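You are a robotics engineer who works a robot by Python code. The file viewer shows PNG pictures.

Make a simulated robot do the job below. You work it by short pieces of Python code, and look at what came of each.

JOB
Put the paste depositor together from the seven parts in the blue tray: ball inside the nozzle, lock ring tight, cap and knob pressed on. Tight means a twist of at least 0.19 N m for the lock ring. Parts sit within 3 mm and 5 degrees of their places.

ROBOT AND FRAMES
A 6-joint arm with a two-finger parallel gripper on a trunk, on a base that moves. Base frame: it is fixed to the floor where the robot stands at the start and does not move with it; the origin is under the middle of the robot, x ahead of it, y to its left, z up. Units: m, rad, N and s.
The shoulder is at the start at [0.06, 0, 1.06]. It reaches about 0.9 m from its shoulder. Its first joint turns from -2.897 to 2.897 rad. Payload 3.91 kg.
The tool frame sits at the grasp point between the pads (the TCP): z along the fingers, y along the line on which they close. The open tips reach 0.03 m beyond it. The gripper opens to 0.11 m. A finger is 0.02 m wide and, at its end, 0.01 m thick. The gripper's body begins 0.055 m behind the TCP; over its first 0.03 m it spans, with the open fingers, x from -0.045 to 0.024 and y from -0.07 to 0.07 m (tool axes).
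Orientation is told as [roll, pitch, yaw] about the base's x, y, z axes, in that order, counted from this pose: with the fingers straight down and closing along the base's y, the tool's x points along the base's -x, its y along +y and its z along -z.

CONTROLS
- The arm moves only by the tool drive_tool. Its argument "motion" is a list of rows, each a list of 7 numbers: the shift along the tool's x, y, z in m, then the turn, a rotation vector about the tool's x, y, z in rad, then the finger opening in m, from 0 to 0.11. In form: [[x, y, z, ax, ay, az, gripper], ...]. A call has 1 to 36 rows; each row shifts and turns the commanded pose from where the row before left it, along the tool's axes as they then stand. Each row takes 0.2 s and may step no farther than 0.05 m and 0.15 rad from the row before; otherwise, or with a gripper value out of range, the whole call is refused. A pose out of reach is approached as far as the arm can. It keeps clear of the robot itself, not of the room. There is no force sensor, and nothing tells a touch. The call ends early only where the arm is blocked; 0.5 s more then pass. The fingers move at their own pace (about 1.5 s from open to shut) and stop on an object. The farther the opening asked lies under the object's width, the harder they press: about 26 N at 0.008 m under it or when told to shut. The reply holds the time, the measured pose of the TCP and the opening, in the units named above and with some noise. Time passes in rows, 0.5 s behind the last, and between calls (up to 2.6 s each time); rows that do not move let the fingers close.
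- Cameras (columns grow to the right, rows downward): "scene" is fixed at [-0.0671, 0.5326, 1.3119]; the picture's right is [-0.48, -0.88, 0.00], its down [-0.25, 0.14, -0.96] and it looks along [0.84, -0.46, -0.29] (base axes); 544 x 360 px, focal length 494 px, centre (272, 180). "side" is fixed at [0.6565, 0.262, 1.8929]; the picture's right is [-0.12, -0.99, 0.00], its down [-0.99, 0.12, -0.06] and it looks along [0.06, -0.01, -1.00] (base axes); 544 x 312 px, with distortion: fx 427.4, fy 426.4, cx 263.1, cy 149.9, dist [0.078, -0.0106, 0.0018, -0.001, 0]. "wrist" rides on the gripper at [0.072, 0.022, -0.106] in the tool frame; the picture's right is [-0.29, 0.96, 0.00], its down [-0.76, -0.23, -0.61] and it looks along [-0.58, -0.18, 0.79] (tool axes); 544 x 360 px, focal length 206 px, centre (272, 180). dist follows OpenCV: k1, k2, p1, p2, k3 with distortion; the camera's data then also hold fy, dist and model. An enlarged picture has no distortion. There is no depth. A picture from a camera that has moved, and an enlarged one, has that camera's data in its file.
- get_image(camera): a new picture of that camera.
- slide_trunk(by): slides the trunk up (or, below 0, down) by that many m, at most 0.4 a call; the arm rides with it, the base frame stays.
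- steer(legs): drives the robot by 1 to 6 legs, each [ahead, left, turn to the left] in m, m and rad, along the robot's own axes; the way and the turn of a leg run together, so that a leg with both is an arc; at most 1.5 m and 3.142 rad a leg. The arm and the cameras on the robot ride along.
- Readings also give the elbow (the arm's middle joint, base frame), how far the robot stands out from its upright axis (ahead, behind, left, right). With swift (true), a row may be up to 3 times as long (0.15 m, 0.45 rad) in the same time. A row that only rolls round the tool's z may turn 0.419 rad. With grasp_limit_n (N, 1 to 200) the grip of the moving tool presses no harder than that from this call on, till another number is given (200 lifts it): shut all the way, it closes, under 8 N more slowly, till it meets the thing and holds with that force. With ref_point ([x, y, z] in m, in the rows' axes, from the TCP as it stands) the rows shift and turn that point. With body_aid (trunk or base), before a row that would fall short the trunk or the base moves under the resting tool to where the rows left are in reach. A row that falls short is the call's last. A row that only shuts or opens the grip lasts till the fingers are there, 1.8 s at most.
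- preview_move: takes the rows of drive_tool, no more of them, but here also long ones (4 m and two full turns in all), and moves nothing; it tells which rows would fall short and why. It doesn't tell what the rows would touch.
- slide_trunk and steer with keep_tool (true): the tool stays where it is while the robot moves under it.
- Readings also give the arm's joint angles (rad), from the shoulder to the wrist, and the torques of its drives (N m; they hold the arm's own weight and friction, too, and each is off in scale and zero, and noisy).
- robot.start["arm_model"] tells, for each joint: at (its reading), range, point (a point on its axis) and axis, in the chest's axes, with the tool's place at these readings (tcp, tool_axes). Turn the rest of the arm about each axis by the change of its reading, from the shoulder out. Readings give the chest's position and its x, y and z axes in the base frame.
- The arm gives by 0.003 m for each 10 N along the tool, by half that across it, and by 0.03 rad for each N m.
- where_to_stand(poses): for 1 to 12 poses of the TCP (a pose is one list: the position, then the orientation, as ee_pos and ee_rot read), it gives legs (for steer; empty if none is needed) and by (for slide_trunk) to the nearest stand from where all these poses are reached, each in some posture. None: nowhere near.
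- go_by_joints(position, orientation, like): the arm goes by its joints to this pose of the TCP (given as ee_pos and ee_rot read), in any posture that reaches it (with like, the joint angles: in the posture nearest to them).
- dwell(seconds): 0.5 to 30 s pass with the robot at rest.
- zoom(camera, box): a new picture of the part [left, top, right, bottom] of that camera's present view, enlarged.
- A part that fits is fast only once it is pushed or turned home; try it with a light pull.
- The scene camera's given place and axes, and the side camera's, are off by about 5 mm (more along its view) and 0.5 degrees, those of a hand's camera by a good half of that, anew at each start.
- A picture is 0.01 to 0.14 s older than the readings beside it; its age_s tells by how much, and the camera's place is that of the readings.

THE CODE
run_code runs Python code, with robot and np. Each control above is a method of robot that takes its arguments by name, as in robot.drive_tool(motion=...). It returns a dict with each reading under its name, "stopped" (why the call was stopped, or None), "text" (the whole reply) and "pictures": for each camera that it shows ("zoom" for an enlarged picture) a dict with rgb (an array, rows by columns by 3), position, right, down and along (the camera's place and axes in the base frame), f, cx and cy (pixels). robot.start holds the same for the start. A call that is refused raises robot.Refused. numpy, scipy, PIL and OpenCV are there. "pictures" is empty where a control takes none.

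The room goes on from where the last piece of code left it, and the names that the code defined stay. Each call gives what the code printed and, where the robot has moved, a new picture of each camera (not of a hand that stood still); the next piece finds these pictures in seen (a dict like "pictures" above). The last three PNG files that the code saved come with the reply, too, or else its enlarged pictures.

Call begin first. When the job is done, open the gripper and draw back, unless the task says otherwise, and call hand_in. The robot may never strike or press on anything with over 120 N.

Request:
begin()

```text
The code runs in /workdir/runs/start0.
t: 0.0
ee_pos: [0.386, 0.0964, 1.1687]
ee_rot: [0.0, -0.001, 0.0]
finger_gap: 0.1096
joint angles: [-0.286, 0.099, 0.0, 1.534, 0.0, 1.51, 0.286]
joint torques: [0.9, -8.24, -0.58, -6.62, -0.06, 0.08, 0.23]
elbow: [0.0662, 0.0004, 1.4261]
trunk travel left (down, up): [-0.5, 0.09]
robot x, y, heading: [-0.0035, -0.0012, -0.001]
stands out: [0.434, 0.296, 0.296, 0.296]
chest position: [-0.0006, 0.0, 1.0596]
chest axes: [[1.0, 0.0, -0.0002], [0.0, 1.0, -0.0006], [0.0002, 0.0006, 1.0]]
at 0 s; pictures: scene, wrist, side
```

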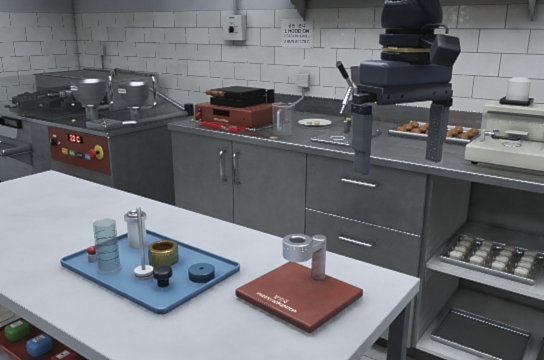

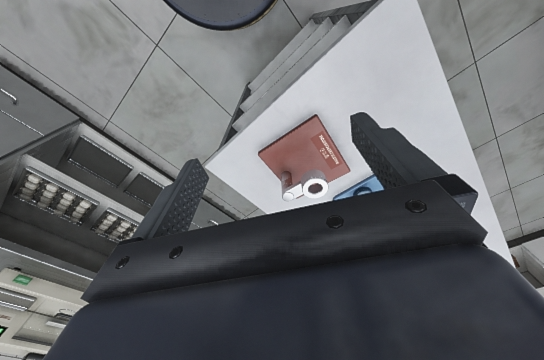

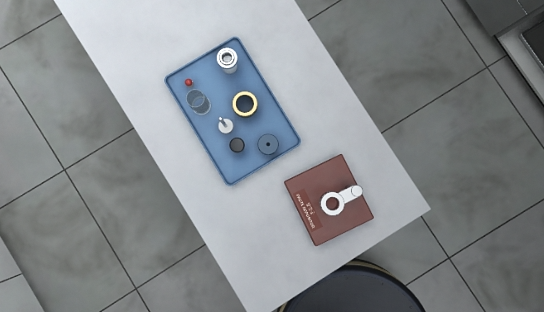

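```python
import json
print({k:v for k,v in robot.start.items() if k not in('pictures',)})
for k,p in robot.start['pictures'].items(): print(k,{a:b for a,b in p.items() if a!='rgb'})
z1=robot.zoom(camera='scene',box=[50,190,250,322])
z2=robot.zoom(camera='scene',box=[220,220,380,340])
z3=robot.zoom(camera='side',box=[150,30,310,190])
```

```text
{'stopped': None, 'text': 't: 0.0\nee_pos: [0.386, 0.0964, 1.1687]\nee_rot: [0.0, -0.001, 0.0]\nfinger_gap: 0.1096\njoint angles: [-0.286, 0.099, 0.0, 1.534, 0.0, 1.51, 0.286]\njoint torques: [0.9, -8.24, -0.58, -6.62, -0.06, 0.08, 0.23]\nelbow: [0.0662, 0.0004, 1.4261]\ntrunk travel left (down, up): [-0.5, 0.09]\nrobot x, y, heading: [-0.0035, -0.0012, -0.001]\nstands out: [0.434, 0.296, 0.296, 0.296]\nchest position: [-0.0006, 0.0, 1.0596]\nchest axes: [[1.0, 0.0, -0.0002], [0.0, 1.0, -0.0006], [0.0002, 0.0006, 1.0]]', 't': 0.0, 'ee_pos': [0.386, 0.0964, 1.1687], 'ee_rot': [0.0, -0.001, 0.0], 'finger_gap': 0.1096, 'joint angles': [-0.286, 0.099, 0.0, 1.534, 0.0, 1.51, 0.286], 'joint torques': [0.9, -8.24, -0.58, -6.62, -0.06, 0.08, 0.23], 'elbow': [0.0662, 0.0004, 1.4261], 'trunk travel left (down, up)': [-0.5, 0.09], 'robot x, y, heading': [-0.0035, -0.0012, -0.001], 'stands out': [0.434, 0.296, 0.296, 0.296], 'chest position': [-0.0006, 0.0, 1.0596], 'chest axes': [[1.0, 0.0, -0.0002], [0.0, 1.0, -0.0006], [0.0002, 0.0006, 1.0]], 'arm_model': {'at': [-0.28571, 0.09879, 0.0, 1.53345, 0.0, 1.50936, 0.28571], 'range': [[-2.86234, 2.86234], [-1.46608, 2.05949], [0.0, 0.0], [0.03491, 2.6529], [-2.86234, 2.86234], [-2.00713, 2.00713], [-3.00197, 3.00197]], 'point': [[0.0598, -0.0005, -0.1655], [0.0597, -0.0006, 0.0002], [0.0701, 0.0023, 0.1088], [0.0655, 0.0009, 0.3654], [0.1667, 0.0306, 0.3289], [0.3855, 0.0949, 0.3149], [0.3855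, 0.0949, 0.2449]], 'axis': [[0.0002, 0.0006, -1.0], [-0.2818, 0.9595, 0.0005], [0.0, 0.0, 0.0], [-0.2818, 0.9595, 0.0005], [0.9577, 0.2813, -0.061], [-0.2818, 0.9595, 0.0005], [0.0002, 0.0006, -1.0]], 'slides': [False, False, False, False, False, False, False], 'tcp': [0.3856, 0.095, 0.1099], 'tool_axes': [[-1.0, 0.0, -0.0002], [0.0, 1.0, 0.0006], [0.0002, 0.0006, -1.0]]}}
scene {'position': array([-0.0671,  0.5326,  1.3119]), 'right': array([-0.4796, -0.8775,  0.    ]), 'down': array([-0.2538,  0.1387, -0.9573]), 'along': array([ 0.84  , -0.4591, -0.2892]), 'f': 494.5, 'cx': 272.0, 'cy': 180.0, 'age_s': 0.087}
wrist {'position': array([0.3141, 0.1193, 1.2743]), 'right': array([ 0.289 ,  0.9574, -0.0015]), 'down': array([ 0.7605, -0.2287,  0.6077]), 'along': array([ 0.5814, -0.1767, -0.7942]), 'f': 205.8, 'cx': 272.0, 'cy': 180.0, 'age_s': 0.113}
side {'position': array([0.6565, 0.262 , 1.8929]), 'right': array([-0.1165, -0.9932,  0.    ]), 'down': array([-0.9912,  0.1163, -0.0637]), 'along': array([ 0.0633, -0.0074, -0.998 ]), 'f': 427.4, 'cx': 263.1, 'cy': 149.9, 'fy': 426.4, 'dist': array([ 0.078 , -0.0106,  0.0018, -0.001 ,  0.    ]), 'model': 'radial', 'age_s': 0.091}
at 0 s; pictures: 002_zoom.png, 003_zoom.png, 004_zoom.png
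```

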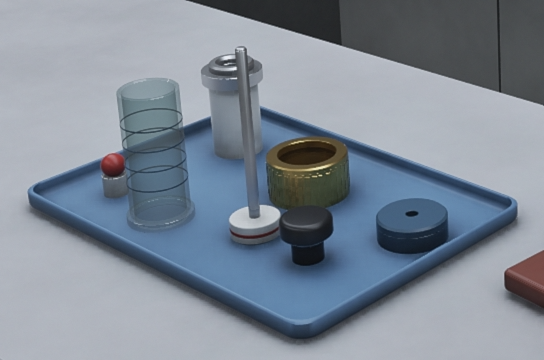

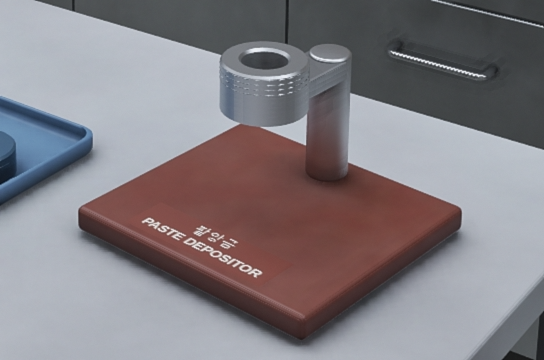

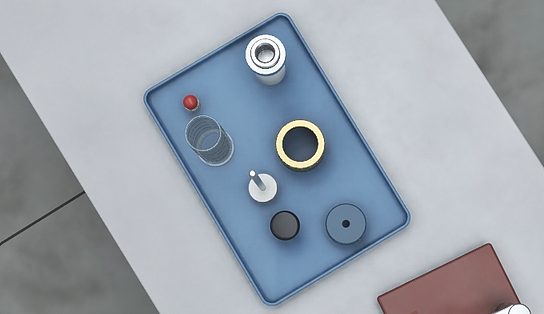

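```python
from PIL import Image
import cv2
def save(img,name): Image.fromarray(np.asarray(img).astype(np.uint8)).save(name)
Z={}
def zz(cam,box,name=None):
    r=robot.zoom(camera=cam,box=list(box)); p=r['pictures']['zoom']
    if name: Z[name]=p
    return p
a=zz('scene',[80,200,170,290],'s1')
b=zz('scene',[128,230,220,292],'s2')
c=zz('scene',[265,225,345,290],'s3')
for p in (a,b,c): print(p['rgb'].shape,{k:v for k,v in p.items() if k!='rgb'})
```

```text
(360, 544, 3) {'position': array([-0.0671,  0.5326,  1.3119]), 'right': array([-0.4796, -0.8775,  0.    ]), 'down': array([-0.2538,  0.1387, -0.9573]), 'along': array([ 0.84  , -0.4591, -0.2892]), 'f': 1978.2, 'cx': 860.0, 'cy': -80.0, 'age_s': 0.087}
(360, 544, 3) {'position': array([-0.0671,  0.5326,  1.3119]), 'right': array([-0.4796, -0.8775,  0.    ]), 'down': array([-0.2538,  0.1387, -0.9573]), 'along': array([ 0.84  , -0.4591, -0.2892]), 'f': 2871.6, 'cx': 841.0, 'cy': -290.3, 'age_s': 0.087}
(360, 544, 3) {'position': array([-0.0671,  0.5326,  1.3119]), 'right': array([-0.4796, -0.8775,  0.    ]), 'down': array([-0.2538,  0.1387, -0.9573]), 'along': array([ 0.84  , -0.4591, -0.2892]), 'f': 2739.0, 'cx': 89.2, 'cy': -249.2, 'age_s': 0.087}
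at 0 s; pictures: 005_zoom.png, 006_zoom.png, 007_zoom.png
```

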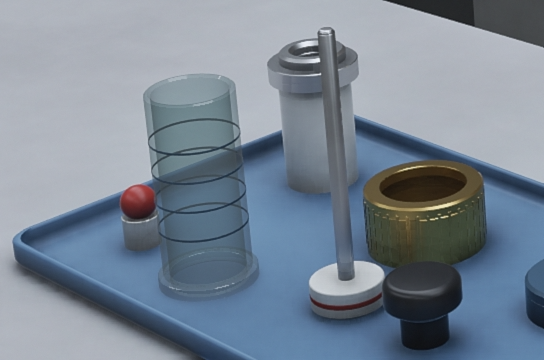

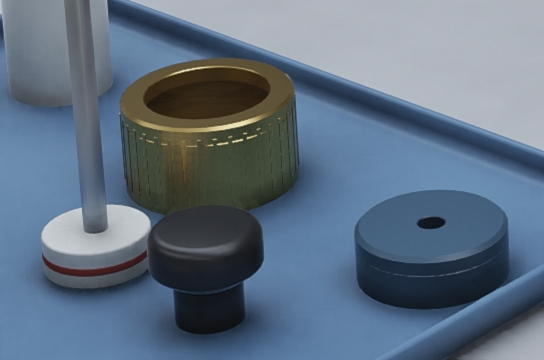

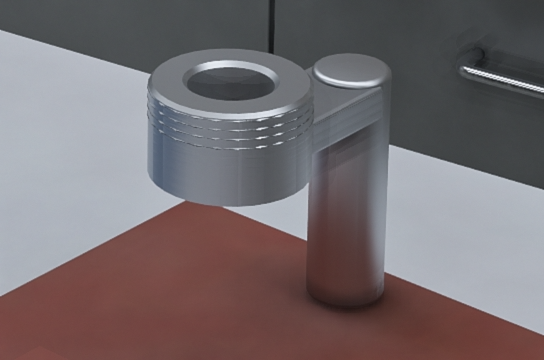

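```python
a=zz('side',[172,38,262,118],'t1')
b=zz('side',[205,85,295,165],'t2')
c=zz('side',[295,172,385,232],'t3')
for p in (a,b,c): print(p['rgb'].shape,{k:v for k,v in p.items() if k!='rgb'})
```

```text
(314, 544, 3) {'position': array([0.6565, 0.262 , 1.8929]), 'right': array([-0.1165, -0.9932,  0.    ]), 'down': array([-0.9912,  0.1163, -0.0637]), 'along': array([ 0.0633, -0.0074, -0.998 ]), 'f': 1677.5, 'cx': 452.1, 'cy': 438.5, 'age_s': 0.091}
(314, 544, 3) {'position': array([0.6565, 0.262 , 1.8929]), 'right': array([-0.1165, -0.9932,  0.    ]), 'down': array([-0.9912,  0.1163, -0.0637]), 'along': array([ 0.0633, -0.0074, -0.998 ]), 'f': 1674.0, 'cx': 323.2, 'cy': 254.3, 'age_s': 0.091}
(314, 544, 3) {'position': array([0.6565, 0.262 , 1.8929]), 'right': array([-0.1165, -0.9932,  0.    ]), 'down': array([-0.9912,  0.1163, -0.0637]), 'along': array([ 0.0633, -0.0074, -0.998 ]), 'f': 2233.6, 'cx': -127.8, 'cy': -114.8, 'age_s': 0.091}
at 0 s; pictures: 008_zoom.png, 009_zoom.png, 010_zoom.png
```

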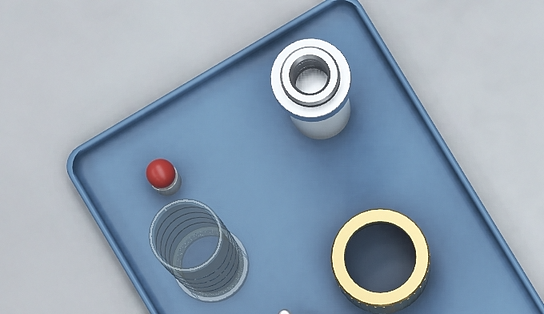

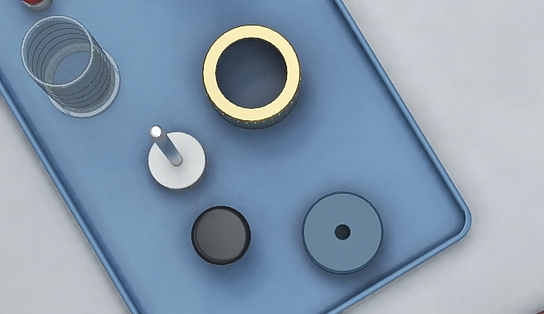

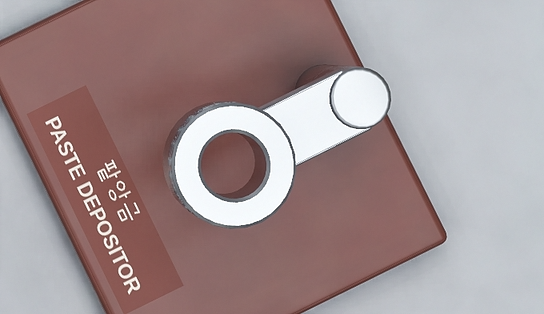

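```python
from scipy.spatial.transform import Rotation as Rot
np.set_printoptions(precision=4,suppress=True)
def ray(p,u,v):
    f=p['f']; fy=p.get('fy',f)
    x=(u-p['cx'])/f; y=(v-p['cy'])/fy
    if 'dist' in p and p['dist'] is not None:
        K=np.array([[f,0,p['cx']],[0,fy,p['cy']],[0,0,1]])
        x,y=cv2.undistortPoints(np.array([[[u,v]]],float),K,np.array(p['dist']))[0,0]
    d=np.array(p['along'])+x*np.array(p['right'])+y*np.array(p['down'])
    return np.array(p['position'],float),d/np.linalg.norm(d)
def tri(*obs):
    A=np.zeros((3,3));b=np.zeros(3);rs=[]
    for p,u,v in obs:
        o,d=ray(p,u,v);M=np.eye(3)-np.outer(d,d);A+=M;b+=M@o;rs.append((o,M))
    X=np.linalg.solve(A,b)
    return X,[round(float(np.linalg.norm(M@(X-o))),4) for o,M in rs]
def onz(p,u,v,z):
    o,d=ray(p,u,v); return o+d*(z-o[2])/d[2]
def proj(p,X):
    X=np.atleast_2d(X)-np.array(p['position'])
    x=X@np.array(p['right']);y=X@np.array(p['down']);z=X@np.array(p['along'])
    return np.stack([p['cx']+p['f']*x/z,p['cy']+p.get('fy',p['f'])*y/z],1)
def scale(p,X): return float((np.array(X)-p['position'])@p['along']/p['f'])
T={}
T['nozzle']=tri((Z['s1'],313,52),(Z['t1'],309,75))
T['ball']=tri((Z['s1'],138,201),(Z['t1'],160,173))
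T['barrel']=tri((Z['s1'],190,90),(Z['t1'],186,234))
T['barrelbot']=tri((Z['s1'],209,274),(Z['t1'],212,265))
T['ring']=tri((Z['s2'],208,92),(Z['t2'],251,73))
T['rod']=tri((Z['s1'],326,31),(Z['t2'],155,131))
T['piston']=tri((Z['s2'],95,229),(Z['t2'],177,160))
T['knob']=tri((Z['s2'],206,229),(Z['t2'],221,235))
T['cap']=tri((Z['s2'],431,222),(Z['t2'],343,232))
T['stand']=tri((Z['s3'],230,80),(Z['t3'],234,165))
T['post']=tri((Z['s3'],352,69),(Z['t3'],360,98))
for k,v in T.items(): print(k,v, 'mm/px s1,s2,s3',[round(scale(Z[s],v[0])*1000,3) for s in ('s1','s2','s3','t1','t3')])
```

```text
nozzle (array([0.9354, 0.3138, 0.9412]), [0.0014, 0.0014]) mm/px s1,s2,s3 [0.531, 0.366, 0.383, 0.576, 0.433]
ball (array([0.9008, 0.413 , 0.891 ]), [0.0018, 0.0018]) mm/px s1,s2,s3 [0.5, 0.345, 0.361, 0.605, 0.454]
barrel (array([0.8467, 0.3911, 0.9653]), [0.0017, 0.0017]) mm/px s1,s2,s3 [0.472, 0.325, 0.341, 0.558, 0.419]
barrelbot (array([0.8454, 0.3909, 0.8701]), [0.0023, 0.0023]) mm/px s1,s2,s3 [0.485, 0.334, 0.35, 0.615, 0.462]
ring (array([0.833 , 0.2867, 0.9003]), [0.0019, 0.0019]) mm/px s1,s2,s3 [0.499, 0.344, 0.361, 0.597, 0.448]
rod (array([0.7894, 0.3386, 1.0041]), [0.0017, 0.0017]) mm/px s1,s2,s3 [0.454, 0.313, 0.328, 0.533, 0.401]
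piston (array([0.7888, 0.3383, 0.8806]), [0.0023, 0.0023]) mm/px s1,s2,s3 [0.472, 0.325, 0.341, 0.607, 0.456]
knob (array([0.7388, 0.3157, 0.8976]), [0.002, 0.002]) mm/px s1,s2,s3 [0.453, 0.312, 0.327, 0.595, 0.447]
cap (array([0.7333, 0.2434, 0.8849]), [0.0025, 0.0025]) mm/px s1,s2,s3 [0.469, 0.323, 0.339, 0.603, 0.453]
stand (array([0.5851, 0.1243, 0.9758]), [0.0027, 0.0027]) mm/px s1,s2,s3 [0.421, 0.29, 0.304, 0.544, 0.408]
post (array([0.6051, 0.0661, 0.9597]), [0.0025, 0.0025]) mm/px s1,s2,s3 [0.445, 0.307, 0.322, 0.554, 0.416]
at 0 s; pictures: none, as the robot has not moved
```

```python
S=robot.start['pictures']
for nm,(u,v) in dict(cR=(430,210),R0=(297,0),L0=(57,0),L1=(248,312),N1=(272,312)).items(): print(nm,onz(S['side'],u,v,0.865))
print('corner tri',tri((S['side'],430,210),(S['scene'],419,279)))
print(onz(S['side'],0,238,0.865),onz(S['side'],45,312,0.865),onz(S['side'],0,238,0),onz(S['side'],45,312,0))
poses=[[0.9354,0.3138,0.95,0,0,0],[0.9,0.413,0.91,0,0,0],[0.585,0.124,1.0,0,0,0],[0.585,0.124,1.2,0,0,0],[0.733,0.243,0.9,0,0,0]]
r=robot.where_to_stand(poses=poses); print(r['text'])
save(cv2.resize(S['side']['rgb'],None,fx=2,fy=2,interpolation=cv2.INTER_CUBIC),'a.png')
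save(cv2.resize(S['scene']['rgb'],None,fx=2,fy=2,interpolation=cv2.INTER_CUBIC),'b.png')
save(cv2.resize(S['wrist']['rgb'],None,fx=2,fy=2,interpolation=cv2.INTER_CUBIC),'c.png')
```

```text
cR [ 0.5347 -0.1203  0.865 ]
R0 [1.0778 0.129  0.865 ]
L0 [1.1395 0.7039 0.865 ]
L1 [0.3501 0.3332 0.865 ]
N1 [0.3435 0.2778 0.865 ]
corner tri (array([ 0.5364, -0.1181,  0.8629]), [0.0034, 0.0034])
[0.5903 0.8807 0.865 ] [0.4109 0.7922 0.865 ] [0.5345 1.4014 0.    ] [0.2042 1.2384 0.    ]
legs: [[0.9, -0.3, 0.0], [0.0, 0.0, 1.571]]
by: 0.0
at 0 s; pictures: scene, wrist, side, a.png, b.png, c.png
```

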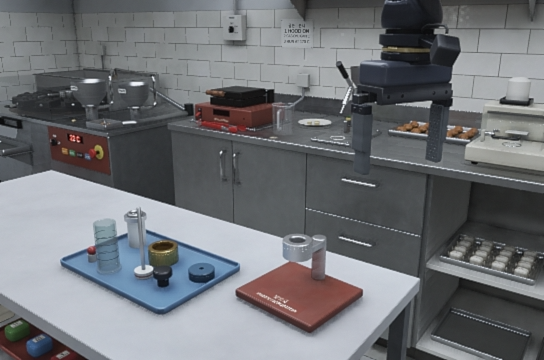

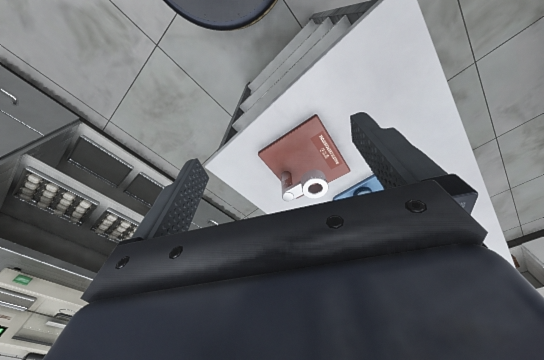

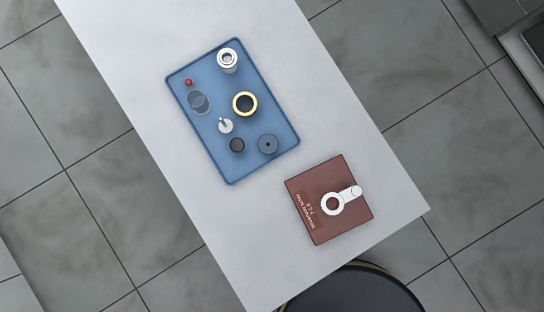

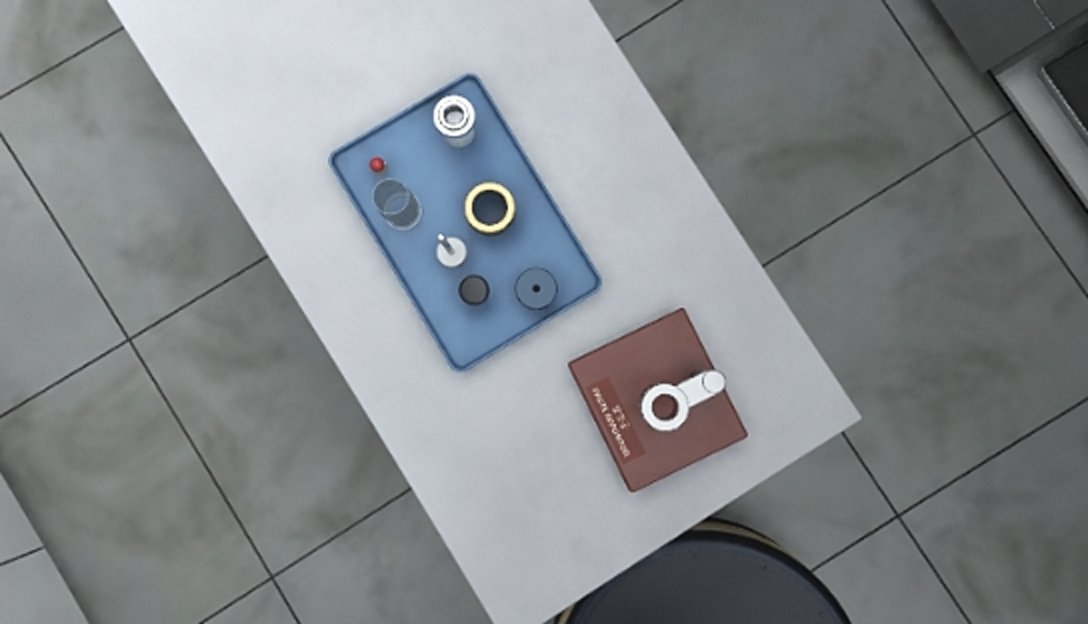

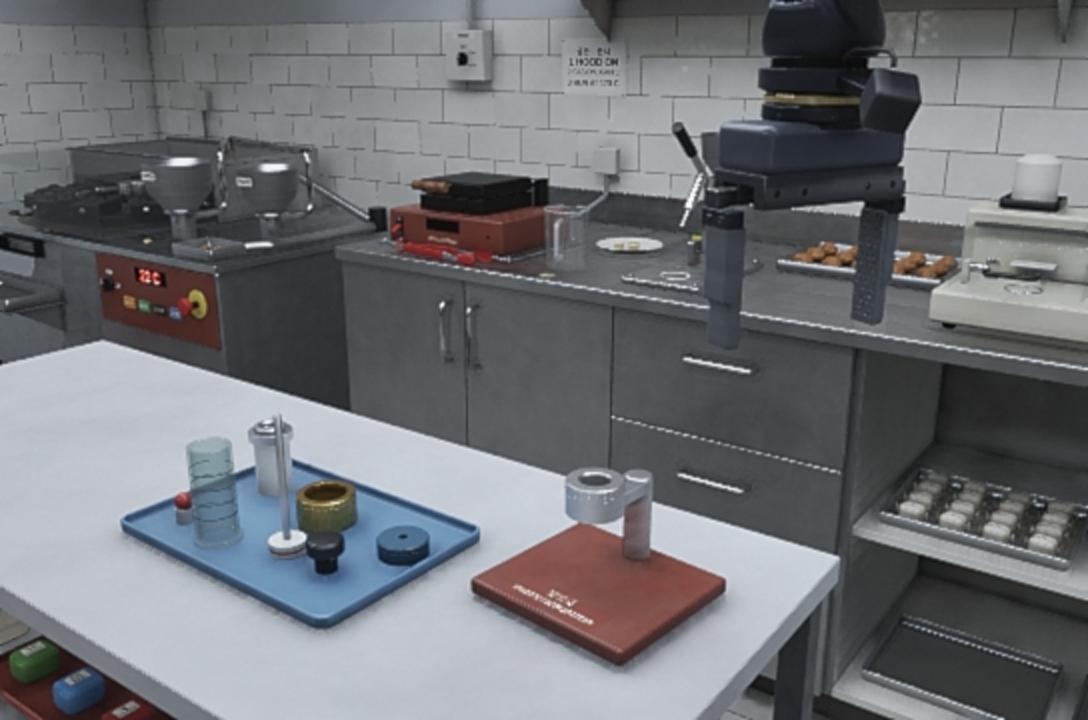

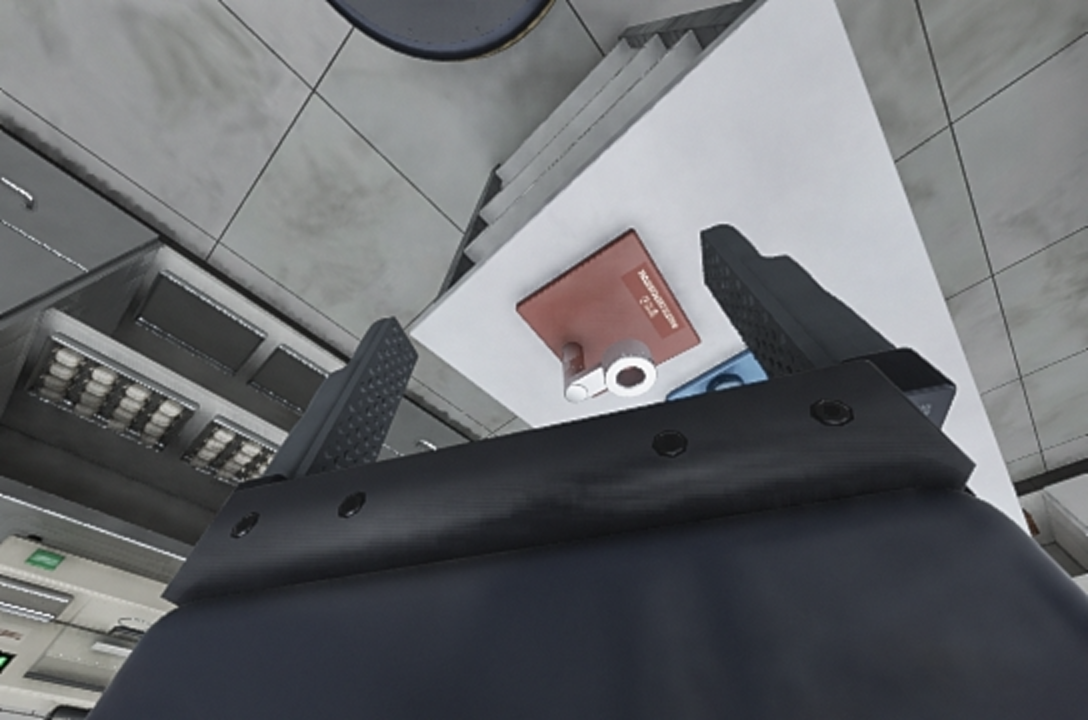

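```python
th=np.radians(25); U=np.array([np.cos(th),np.sin(th),0]); N=np.array([-np.sin(th),np.cos(th),0])
for uv in [(1,60),(80,122),(40,91)]:
    X=onz(S['wrist'],*uv,0.0); print(X,X@U,X@N)
for uv in [(465,0),(495,36),(543,112)]:
    X=onz(S['side'],*uv,0.0); print(X,X@U,X@N)
d=-0.73*N
r=robot.steer(legs=[[float(d[0]),float(d[1]),0.0],[0,0,float(th)]]); print(r['text'])
```

```text
[ 0.0445 -1.33    0.    ] -0.5217914260260397 -1.2242214633955946
[ 0.4429 -1.2097  0.    ] -0.10982845628712432 -1.2835386084123745
[ 0.2256 -1.2779  0.    ] -0.3355784248899262 -1.253507012195844
[ 1.3368 -0.7204  0.    ] 0.9070622930240021 -1.2178872443316888
[ 1.1594 -0.8267  0.    ] 0.7013678133254644 -1.2392401069444683
[ 0.8004 -0.978   0.    ] 0.3120844542115574 -1.2246347989892918
t: 5.1
ee_pos: [0.6168, -0.4082, 1.1692]
ee_rot: [-0.002, 0.0, 0.442]
finger_gap: 0.1096
joint angles: [-0.286, 0.099, 0.0, 1.534, -0.002, 1.51, 0.286]
joint torques: [1.28, -8.51, -0.59, -6.44, -0.13, 0.01, 0.22]
elbow: [0.3692, -0.6328, 1.4235]
trunk travel left (down, up): [-0.5, 0.09]
robot x, y, heading: [0.3048, -0.6599, 0.439]
stands out: [0.434, 0.296, 0.296, 0.296]
chest position: [0.3088, -0.6602, 1.06]
chest axes: [[0.9044, 0.4267, -0.0001], [-0.4267, 0.9044, -0.0007], [-0.0002, 0.0007, 1.0]]
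at 5 s; pictures: scene, wrist, side
```

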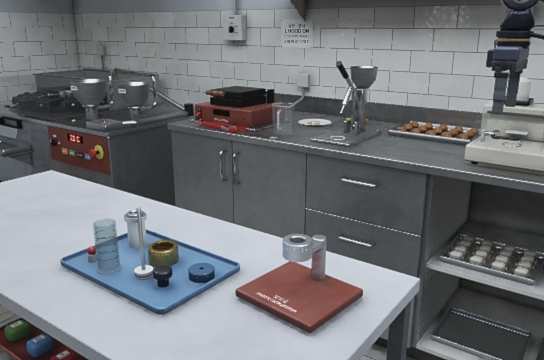

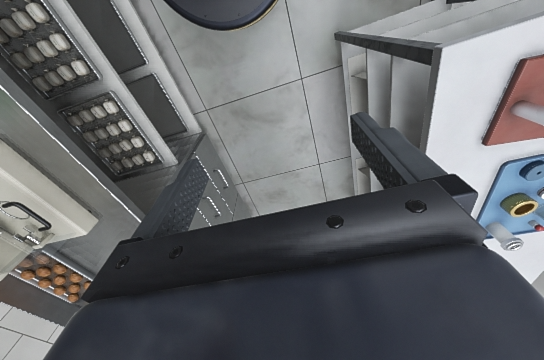

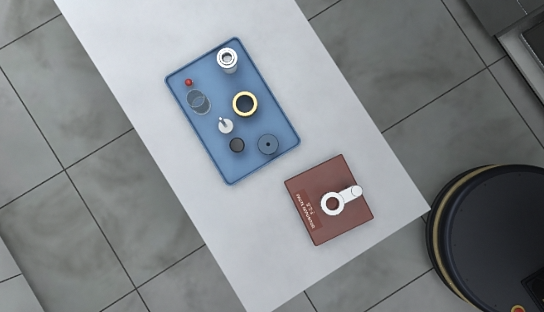

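```python
r=robot.steer(legs=[[0.76,0,0.0],[0,0,float(np.pi/2)]]); print(r['text'])
c=np.array(r['chest position']); print(c@U,c@N)
```

```text
t: 12.9
ee_pos: [0.7504, -0.0284, 1.1702]
ee_rot: [-0.001, 0.0, 1.993]
finger_gap: 0.1096
joint angles: [-0.286, 0.098, 0.0, 1.534, -0.002, 1.508, 0.286]
joint torques: [1.0, -8.37, -0.54, -6.65, -0.06, 0.08, 0.23]
elbow: [0.967, -0.2815, 1.4244]
trunk travel left (down, up): [-0.5, 0.09]
robot x, y, heading: [0.9946, -0.3411, 1.99]
stands out: [0.434, 0.296, 0.296, 0.296]
chest position: [0.9946, -0.3394, 1.0604]
chest axes: [[-0.4107, 0.9118, -0.0002], [-0.9118, -0.4107, -0.0006], [-0.0007, -0.0001, 1.0]]
0.7579770869518587 -0.7279369860475386
at 13 s; pictures: scene, wrist, side
```

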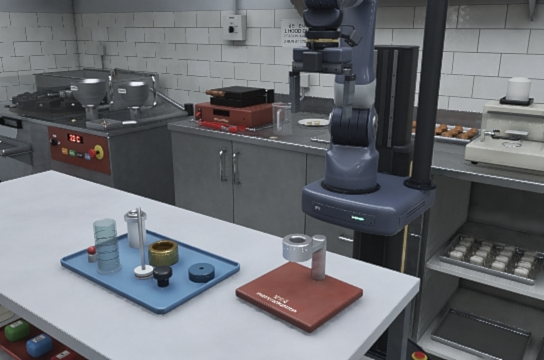

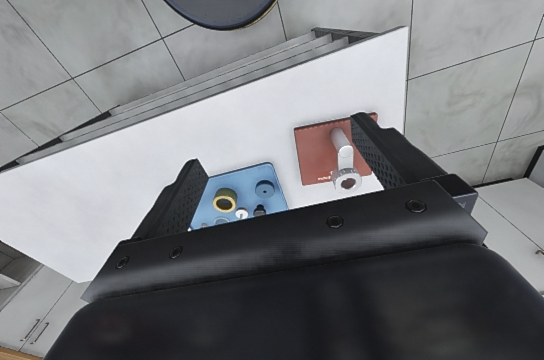

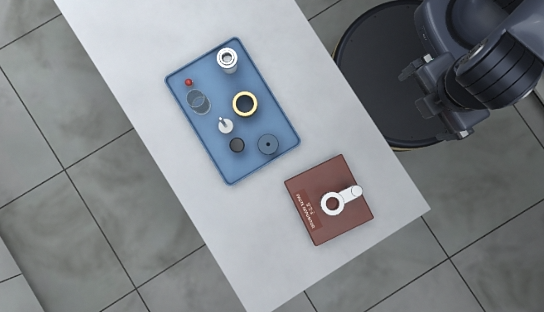

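```python
r=robot.steer(legs=[[0.052,0,0.0]]); print(r['text'])
c=np.array(r['chest position']); print(c@U,c@N)
R0=np.diag([-1.,1,-1])
def rpy2R(e): return Rot.from_euler('xyz',e).as_matrix()@R0
def R2rpy(R): return Rot.from_matrix(R@R0.T).as_euler('xyz')
def pose(r): return np.array(r['ee_pos']),rpy2R(r['ee_rot'])
rs=[robot.dwell(seconds=0.5) for i in range(8)]
print(np.array([x['ee_pos']+x['ee_rot']+[x['finger_gap']] for x in rs]))
print(np.array([x['joint torques'] for x in rs]))
print(np.array([x['joint angles'] for x in rs]))
g=robot.get_image(camera='wrist'); print(g.keys()); print(g['text'])
g=robot.zoom(camera='wrist',box=[200,100,400,232]); print(g.keys()); print(g['text'])
```

```text
t: 14.1
ee_pos: [0.7278, 0.0209, 1.1699]
ee_rot: [-0.001, 0.0, 1.993]
finger_gap: 0.1096
joint angles: [-0.286, 0.099, 0.0, 1.534, 0.0, 1.508, 0.286]
joint torques: [1.19, -7.9, -0.5, -6.91, -0.12, 0.05, 0.22]
elbow: [0.9444, -0.2322, 1.4254]
trunk travel left (down, up): [-0.5, 0.09]
robot x, y, heading: [0.9716, -0.2928, 1.988]
stands out: [0.434, 0.296, 0.296, 0.296]
chest position: [0.9719, -0.2924, 1.0589]
chest axes: [[-0.4105, 0.9118, -0.0004], [-0.9118, -0.4105, -0.0006], [-0.0007, 0.0001, 1.0]]
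0.7572669584879395 -0.6757470855153022
[[ 0.7279  0.0209  1.17   -0.001   0.      1.993   0.1096]
 [ 0.7279  0.0208  1.17   -0.001   0.      1.993   0.1096]
 [ 0.7279  0.0208  1.17   -0.001   0.      1.993   0.1096]
 [ 0.7279  0.0208  1.17   -0.001   0.      1.993   0.1096]
 [ 0.7279  0.0208  1.17   -0.001   0.      1.993   0.1096]
 [ 0.7279  0.0208  1.17   -0.001   0.      1.993   0.1096]
 [ 0.7279  0.0208  1.17   -0.001   0.      1.993   0.1096]
 [ 0.7279  0.0208  1.17   -0.001   0.      1.993   0.1096]]
[[ 1.03 -8.32 -0.63 -6.58 -0.05  0.07  0.26]
 [ 0.96 -8.14 -0.69 -6.53 -0.08  0.08  0.21]
 [ 0.76 -8.18 -0.46 -6.67 -0.07  0.07  0.22]
 [ 0.82 -8.05 -0.61 -6.65 -0.05  0.08  0.23]
 [ 1.02 -8.08 -0.56 -6.65 -0.09  0.06  0.23]
 [ 0.74 -8.24 -0.58 -6.62 -0.11  0.06  0.25]
 [ 0.75 -8.1  -0.42 -6.55 -0.11  0.08  0.24]
 [ 0.95 -8.23 -0.38 -6.68 -0.12  0.09  0.25]]
[[-0.286  0.098  0.     1.534  0.     1.508  0.286]
 [-0.286  0.098  0.     1.534  0.     1.508  0.286]
 [-0.286  0.098  0.     1.534  0.     1.508  0.286]
 [-0.286  0.098  0.     1.534  0.     1.508  0.286]
 [-0.286  0.098  0.     1.534  0.     1.508  0.286]
 [-0.286  0.098  0.     1.534  0.     1.508  0.286]
 [-0.286  0.098  0.     1.534  0.     1.508  0.286]
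 [-0.286  0.098  0.     1.534  0.     1.508  0.286]]
dict_keys(['stopped', 'text', 'taken', 'pictures'])
taken
dict_keys(['stopped', 'text', '2.72 times; it has an f, cx and cy of its own', 'pictures'])
2.72 times; it has an f, cx and cy of its own
at 18 s; pictures: scene, wrist, side, 027_zoom.png
```

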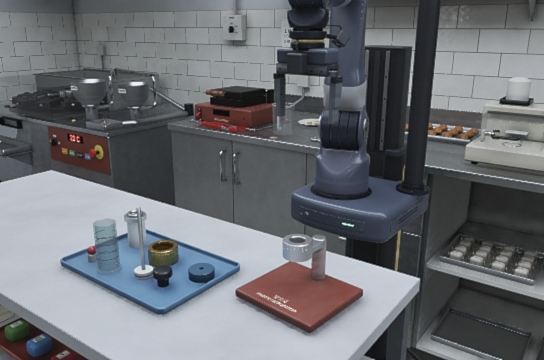

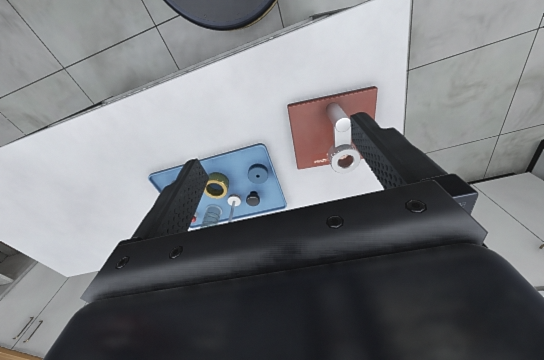

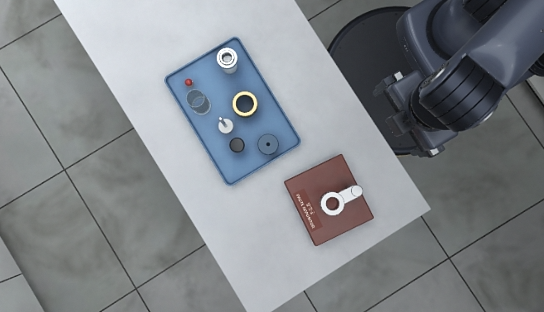

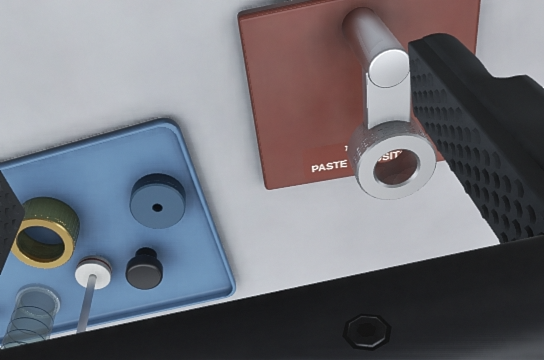

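```python
class St: pass
st=St(); st.p,st.R=pose(rs[-1]); st.g=0.11; st.r=rs[-1]
def rows_for(p0,Ra,p1,Rb,g,step=0.03,astep=0.12,n=None):
    rv=Rot.from_matrix(Ra.T@Rb).as_rotvec(); d=p1-p0
    if n is None: n=int(max(1,np.ceil(np.linalg.norm(d)/step-1e-9),np.ceil(np.linalg.norm(rv)/astep-1e-9)))
    rows=[];R=Ra.copy()
    for i in range(n):
        rows.append([float(x) for x in list(R.T@(d/n))+list(rv/n)]+[float(g)])
        R=R@Rot.from_rotvec(rv/n).as_matrix()
    return rows
def report(r,tag=''):
    p,R=pose(r); st.r=r
    print(tag,'pos',p,'rpy',r['ee_rot'],'gap',r['finger_gap'],'err mm',np.round((p-st.p)*1000,1),'mrad',np.round(Rot.from_matrix(R@st.R.T).as_rotvec()*1000,0),'tq',r['joint torques'],('STOPPED '+str(r['stopped'])) if r['stopped'] else '')
def path(wps,g=None,step=0.03,astep=0.12,hold=0,quiet=False,**kw):
    if g is not None: st.g=g
    rows=[];p,R=st.p,st.R
    for p1,R1 in wps:
        p1=p if p1 is None else np.array(p1,float); R1=R if R1 is None else R1
        rows+=rows_for(p,R,p1,R1,st.g,step,astep); p,R=p1,R1
    rows+=[[0,0,0,0,0,0,float(st.g)]]*hold
    for i in range(0,len(rows),36):
        r=robot.drive_tool(motion=rows[i:i+36],**kw)
        if r['stopped']:
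            st.p,st.R=p,R; report(r); print(r['text']); st.p,st.R=pose(r); raise RuntimeError('stopped')
    st.p,st.R=p,R; st.r=r
    if not quiet: report(r)
    return r
def go(p=None,R=None,**kw): return path([(p,R)],**kw)
def rel(dx=0,dy=0,dz=0,**kw): return go(st.p+np.array([dx,dy,dz]),**kw)
def prev(wps):
    rows=[];p,R=st.p,st.R
    for p1,R1 in wps:
        p1=p if p1 is None else np.array(p1,float); R1=R if R1 is None else R1
        rows+=rows_for(p,R,p1,R1,st.g,n=1) if np.allclose(R,R1) else rows_for(p,R,p1,R1,st.g,step=0.2,astep=0.4); p,R=p1,R1
    r=robot.preview_move(motion=rows); print(r['text']); return r
def Rd(yaw,tilt=0):
    # yaw (deg) about z ; tilt (deg): fingers lean forward (hand body towards the camera side)
    return Rot.from_euler('z',yaw,degrees=True).as_matrix()@Rot.from_euler('y',-tilt,degrees=True).as_matrix()@R0
ST=np.array([0.5851,0.1243,0.9758])
prev([(ST+[0,0,0.09],Rd(115))])
r=go(ST+[0,0,0.12],Rd(115),hold=2)
print(r['text'])
```

```text
every row is in reach
 pos [0.5851 0.1241 1.0946] rpy [-0.002, 0.004, 2.011] gap 0.1096 err mm [ 0.  -0.2 -1.2] mrad [-3. -4.  4.] tq [1.03, -16.79, -0.55, -6.4, -0.05, 0.08, 0.2] 
t: 21.1
ee_pos: [0.5851, 0.1241, 1.0946]
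ee_rot: [-0.002, 0.004, 2.011]
finger_gap: 0.1096
joint angles: [-0.365, 0.607, 0.0, 1.101, 0.0, 1.435, 0.347]
joint torques: [1.03, -16.79, -0.55, -6.4, -0.05, 0.08, 0.2]
elbow: [0.8202, -0.1099, 1.3744]
joints allow a turn about the tool's z of: [2.618, -3.316]
trunk travel left (down, up): [-0.5, 0.09]
robot x, y, heading: [0.9716, -0.2928, 1.988]
stands out: [0.589, 0.296, 0.296, 0.296]
chest position: [0.9715, -0.292, 1.0589]
chest axes: [[-0.4105, 0.9118, -0.0008], [-0.9118, -0.4105, -0.0008], [-0.0011, 0.0004, 1.0]]
at 21 s; pictures: scene, wrist, side
```

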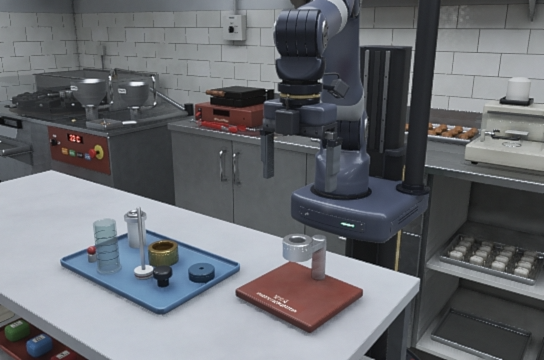

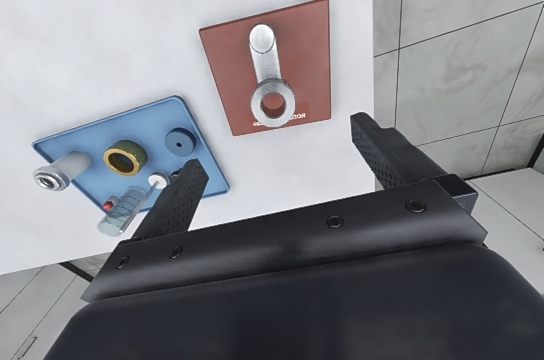

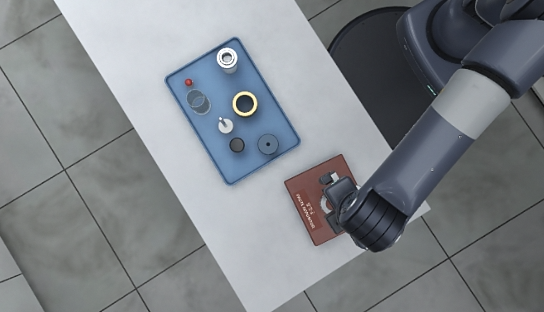

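```python
p,R=pose(st.r); w=seen['wrist']
Wt=R.T@(w['position']-p); WR=R.T@np.stack([w['right'],w['down'],w['along']],1)
print(Wt,WR)
def camnow(cam):
    if cam!='wrist': return S[cam]
    M=st.R@WR
    return dict(position=st.p+st.R@Wt,right=M[:,0],down=M[:,1],along=M[:,2],f=205.8,cx=272.,cy=180.)
def look(cam,X,size,minw=90):
    c=camnow(cam); X=np.array(X,float); uv=proj(c,X)[0]; H=312 if cam=='side' else 360
    sc=scale(c,X)
    if sc<=0 or not(0<uv[0]<544 and 0<uv[1]<H): return None
    h=min(H,max(size/sc,minw*H/544)); w=h*544/H
    l=np.clip(uv[0]-w/2,0,544-w); t=np.clip(uv[1]-h/2,0,H-h)
    p=robot.zoom(camera=cam,box=[int(round(l)),int(round(t)),int(round(l+w)),int(round(t+h))])['pictures']['zoom']
    p=dict(p); p['cam']=cam; p['tcp']=pose(st.r); p['cmd']=(st.p.copy(),st.R.copy())
    return p
def sheet(imgs,name,cols=3,sc=1.0):
    imgs=[(i['rgb'] if isinstance(i,dict) else i) for i in imgs if i is not None]
    h=max(i.shape[0] for i in imgs); w=max(i.shape[1] for i in imgs); rows=(len(imgs)+cols-1)//cols
    o=np.zeros((rows*h,min(cols,len(imgs))*w,3),np.uint8)
    for k,i in enumerate(imgs): o[k//cols*h:k//cols*h+i.shape[0],k%cols*w:k%cols*w+i.shape[1]]=i
    if sc!=1: o=cv2.resize(o,None,fx=sc,fy=sc,interpolation=cv2.INTER_AREA if sc<1 else cv2.INTER_CUBIC)
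    save(o,name)
V=[]
def grab(targets):
    d=dict(tcp=pose(st.r),cmd=(st.p.copy(),st.R.copy()),z={})
    for k,(X,s) in targets.items():
        z=look('wrist',X,s)
        if z is not None: d['z'][k]=z
    V.append(d)
TG=dict(stand=(ST,0.09),cap=(T['cap'][0],0.07),ring=(T['ring'][0],0.08),ball=(T['ball'][0],0.05),nozzle=(T['nozzle'][0],0.07))
grab(TG)
for yaw,h,tl in [(115,0.06,0),(65,0.07,0),(15,0.07,0),(165,0.07,0),(215,0.07,0),(255,0.07,0),(150,0.07,30)]:
    go(ST+[0,0,h],Rd(yaw,tl),hold=3); grab(TG)
sheet([v['z'].get('stand') for v in V],'a.png',cols=4,sc=0.7)
```

```text
[ 0.0734  0.0215 -0.1054] [[-0.2889 -0.7597 -0.5827]
 [ 0.9574 -0.2302 -0.1745]
 [-0.0015 -0.6083  0.7937]]
 pos [0.5849 0.1237 1.0339] rpy [-0.002, 0.004, 2.011] gap 0.1096 err mm [-0.2 -0.6 -1.9] mrad [-3. -4.  4.] tq [1.06, -17.5, -0.46, -6.21, -0.06, 0.1, 0.23] 
 pos [0.5855 0.1224 1.0447] rpy [0.003, -0.001, 1.133] gap 0.1096 err mm [ 0.4 -1.9 -1.1] mrad [ 2.  2. -1.] tq [0.84, -16.76, -0.46, -6.07, -0.09, 0.0, 0.21] 
 pos [0.585  0.1229 1.045 ] rpy [0.003, 0.0, 0.263] gap 0.1096 err mm [-0.1 -1.4 -0.8] mrad [3. 1. 1.] tq [0.98, -16.81, -0.44, -6.32, -0.1, 0.01, 0.17] 
 pos [0.5858 0.1228 1.0449] rpy [-0.001, 0.004, 2.886] gap 0.1096 err mm [ 0.7 -1.5 -0.9] mrad [-0. -4.  6.] tq [0.76, -16.78, -0.38, -6.0, -0.14, 0.07, 0.27] 
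 pos [0.5848 0.1244 1.046 ] rpy [0.002, 0.003, -2.534] gap 0.1096 err mm [-0.3  0.1  0.2] mrad [ 0. -4. -3.] tq [0.8, -16.62, -0.58, -6.26, -0.09, 0.03, 0.28] 
 pos [0.5854 0.1236 1.0449] rpy [0.005, 0.001, -1.833] gap 0.1096 err mm [ 0.3 -0.7 -0.9] mrad [-0. -5. -0.] tq [0.89, -17.07, -0.75, -6.32, -0.13, 0.02, 0.29] 
 pos [0.5854 0.1234 1.0453] rpy [-0.002, -0.521, 2.622] gap 0.1096 err mm [ 0.3 -0.9 -0.5] mrad [ 0. -3.  3.] tq [0.44, -13.97, -0.51, -6.4, -0.01, -0.38, 0.29]
at 40 s; pictures: scene, wrist, side, a.png
```

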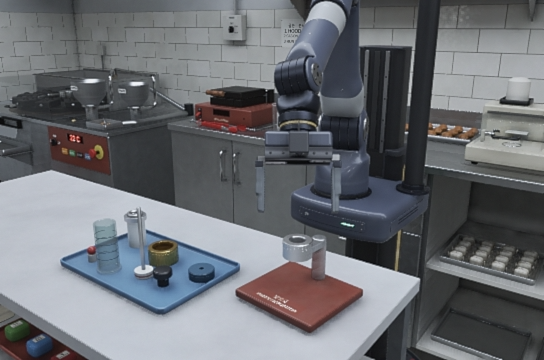

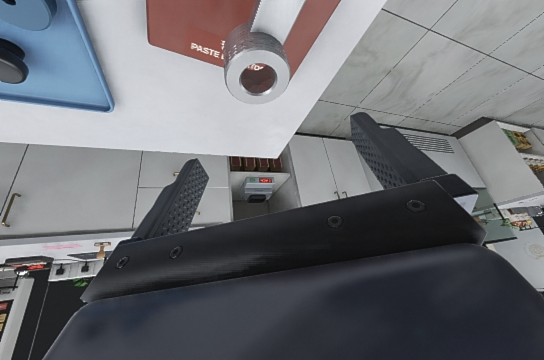

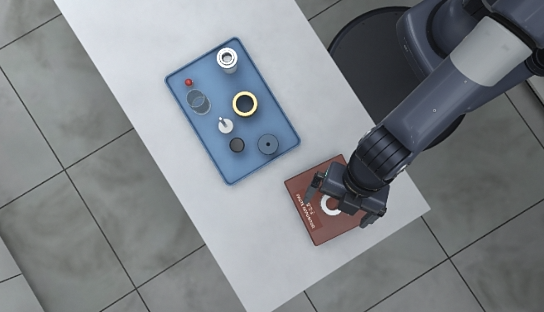

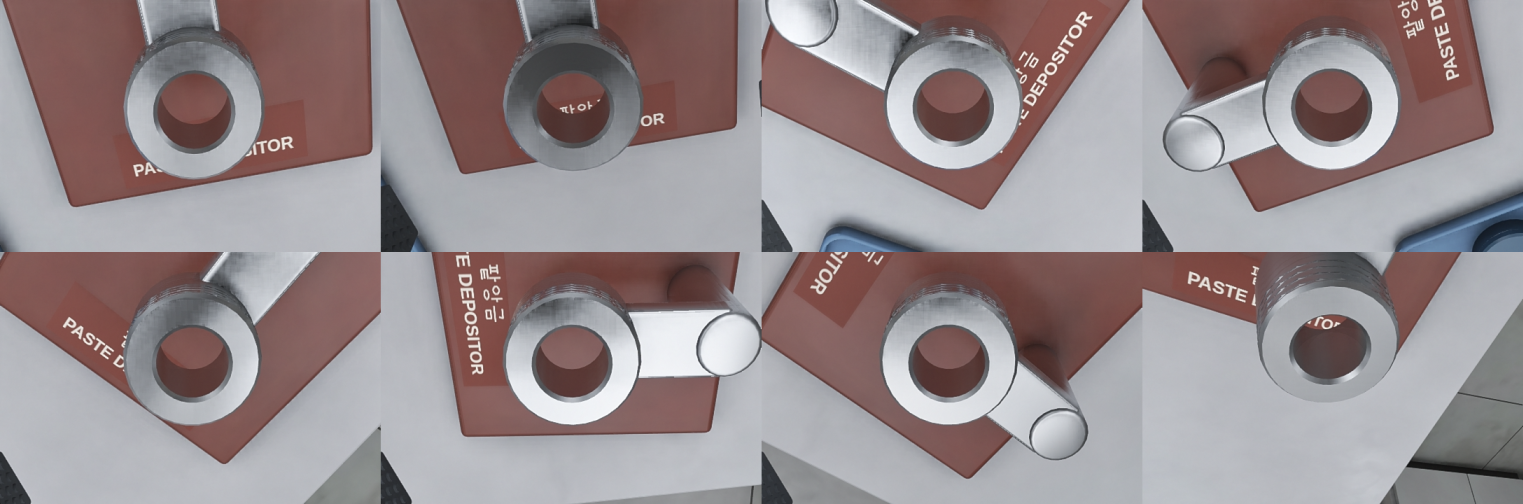

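```python
TG.update(knob=(T['knob'][0],0.06),barrel=(T['barrel'][0]-[0,0,0.04],0.13),piston=(T['piston'][0]+[0,0,0.05],0.14))
go(ST+[0,0,0.11],Rd(115))
for xy,yaw,tl in [((0.77,0.29),115,0),((0.88,0.37),115,0),((0.88,0.37),45,0),((0.85,0.36),200,0),((0.90,0.36),100,25),((0.80,0.33),160,25)]:
    go([xy[0],xy[1],1.075],Rd(yaw,tl),hold=3); grab(TG)
for k in ('cap','ring','ball','nozzle'):
    print(k,[i for i,v in enumerate(V) if k in v['z']])
sheet([v['z'].get('nozzle') for v in V[8:]],'a.png',cols=3)
sheet([v['z'].get('ring') for v in V[8:]],'b.png',cols=3)
sheet([v['z'].get('ball') for v in V[8:]],'c.png',cols=3,sc=0.7)
```

```text
pos [0.5868 0.1231 1.0851] rpy [-0.002, 0.003, 2.008] gap 0.1096 err mm [ 1.7 -1.2 -0.7] mrad [-2. -3.  1.] tq [1.13, -16.35, -0.48, -6.68, -0.01, 0.13, 0.2] 
 pos [0.7701 0.2883 1.0751] rpy [-0.004, 0.003, 2.011] gap 0.1096 err mm [ 0.1 -1.7  0.1] mrad [-1. -5.  4.] tq [0.55, -18.88, -0.63, -6.31, -0.16, 0.02, 0.28] 
 pos [0.8789 0.3697 1.0748] rpy [-0.004, 0.003, 2.011] gap 0.1096 err mm [-1.1 -0.3 -0.2] mrad [-1. -5.  4.] tq [0.61, -20.71, -0.68, -6.88, -0.13, 0.14, 0.28] 
 pos [0.8778 0.37   1.0759] rpy [-0.003, 0.002, 0.791] gap 0.1096 err mm [-2.2  0.   0.9] mrad [-4. -1.  6.] tq [0.94, -20.8, -0.52, -6.62, -0.05, 0.03, 0.17] 
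 pos [0.8489 0.3599 1.0757] rpy [0.002, 0.004, -2.787] gap 0.1096 err mm [-1.1 -0.1  0.7] mrad [-0. -4.  6.] tq [0.92, -20.79, -0.44, -6.8, -0.12, 0.04, 0.3] 
 pos [0.8992 0.36   1.0757] rpy [-0.003, -0.434, 1.754] gap 0.1096 err mm [-0.8  0.   0.7] mrad [-2. -3.  7.] tq [0.95, -16.86, -0.64, -7.01, -0.06, -0.37, 0.21] 
 pos [0.7996 0.3309 1.0749] rpy [0.0, -0.435, 2.796] gap 0.1096 err mm [-0.4  0.9 -0.1] mrad [-0. -1.  3.] tq [0.95, -18.47, -0.58, -6.45, 0.36, -0.19, 0.31] 
cap [0, 1, 2, 3, 4, 7, 8, 11, 13]
ring [0, 1, 2, 3, 8, 9, 10, 11]
ball [0, 1, 2, 3, 8, 9, 10, 11, 12]
nozzle [0, 1, 2, 3, 8, 9, 10, 11]
at 61 s; pictures: scene, wrist, side, a.png, b.png, c.png
```

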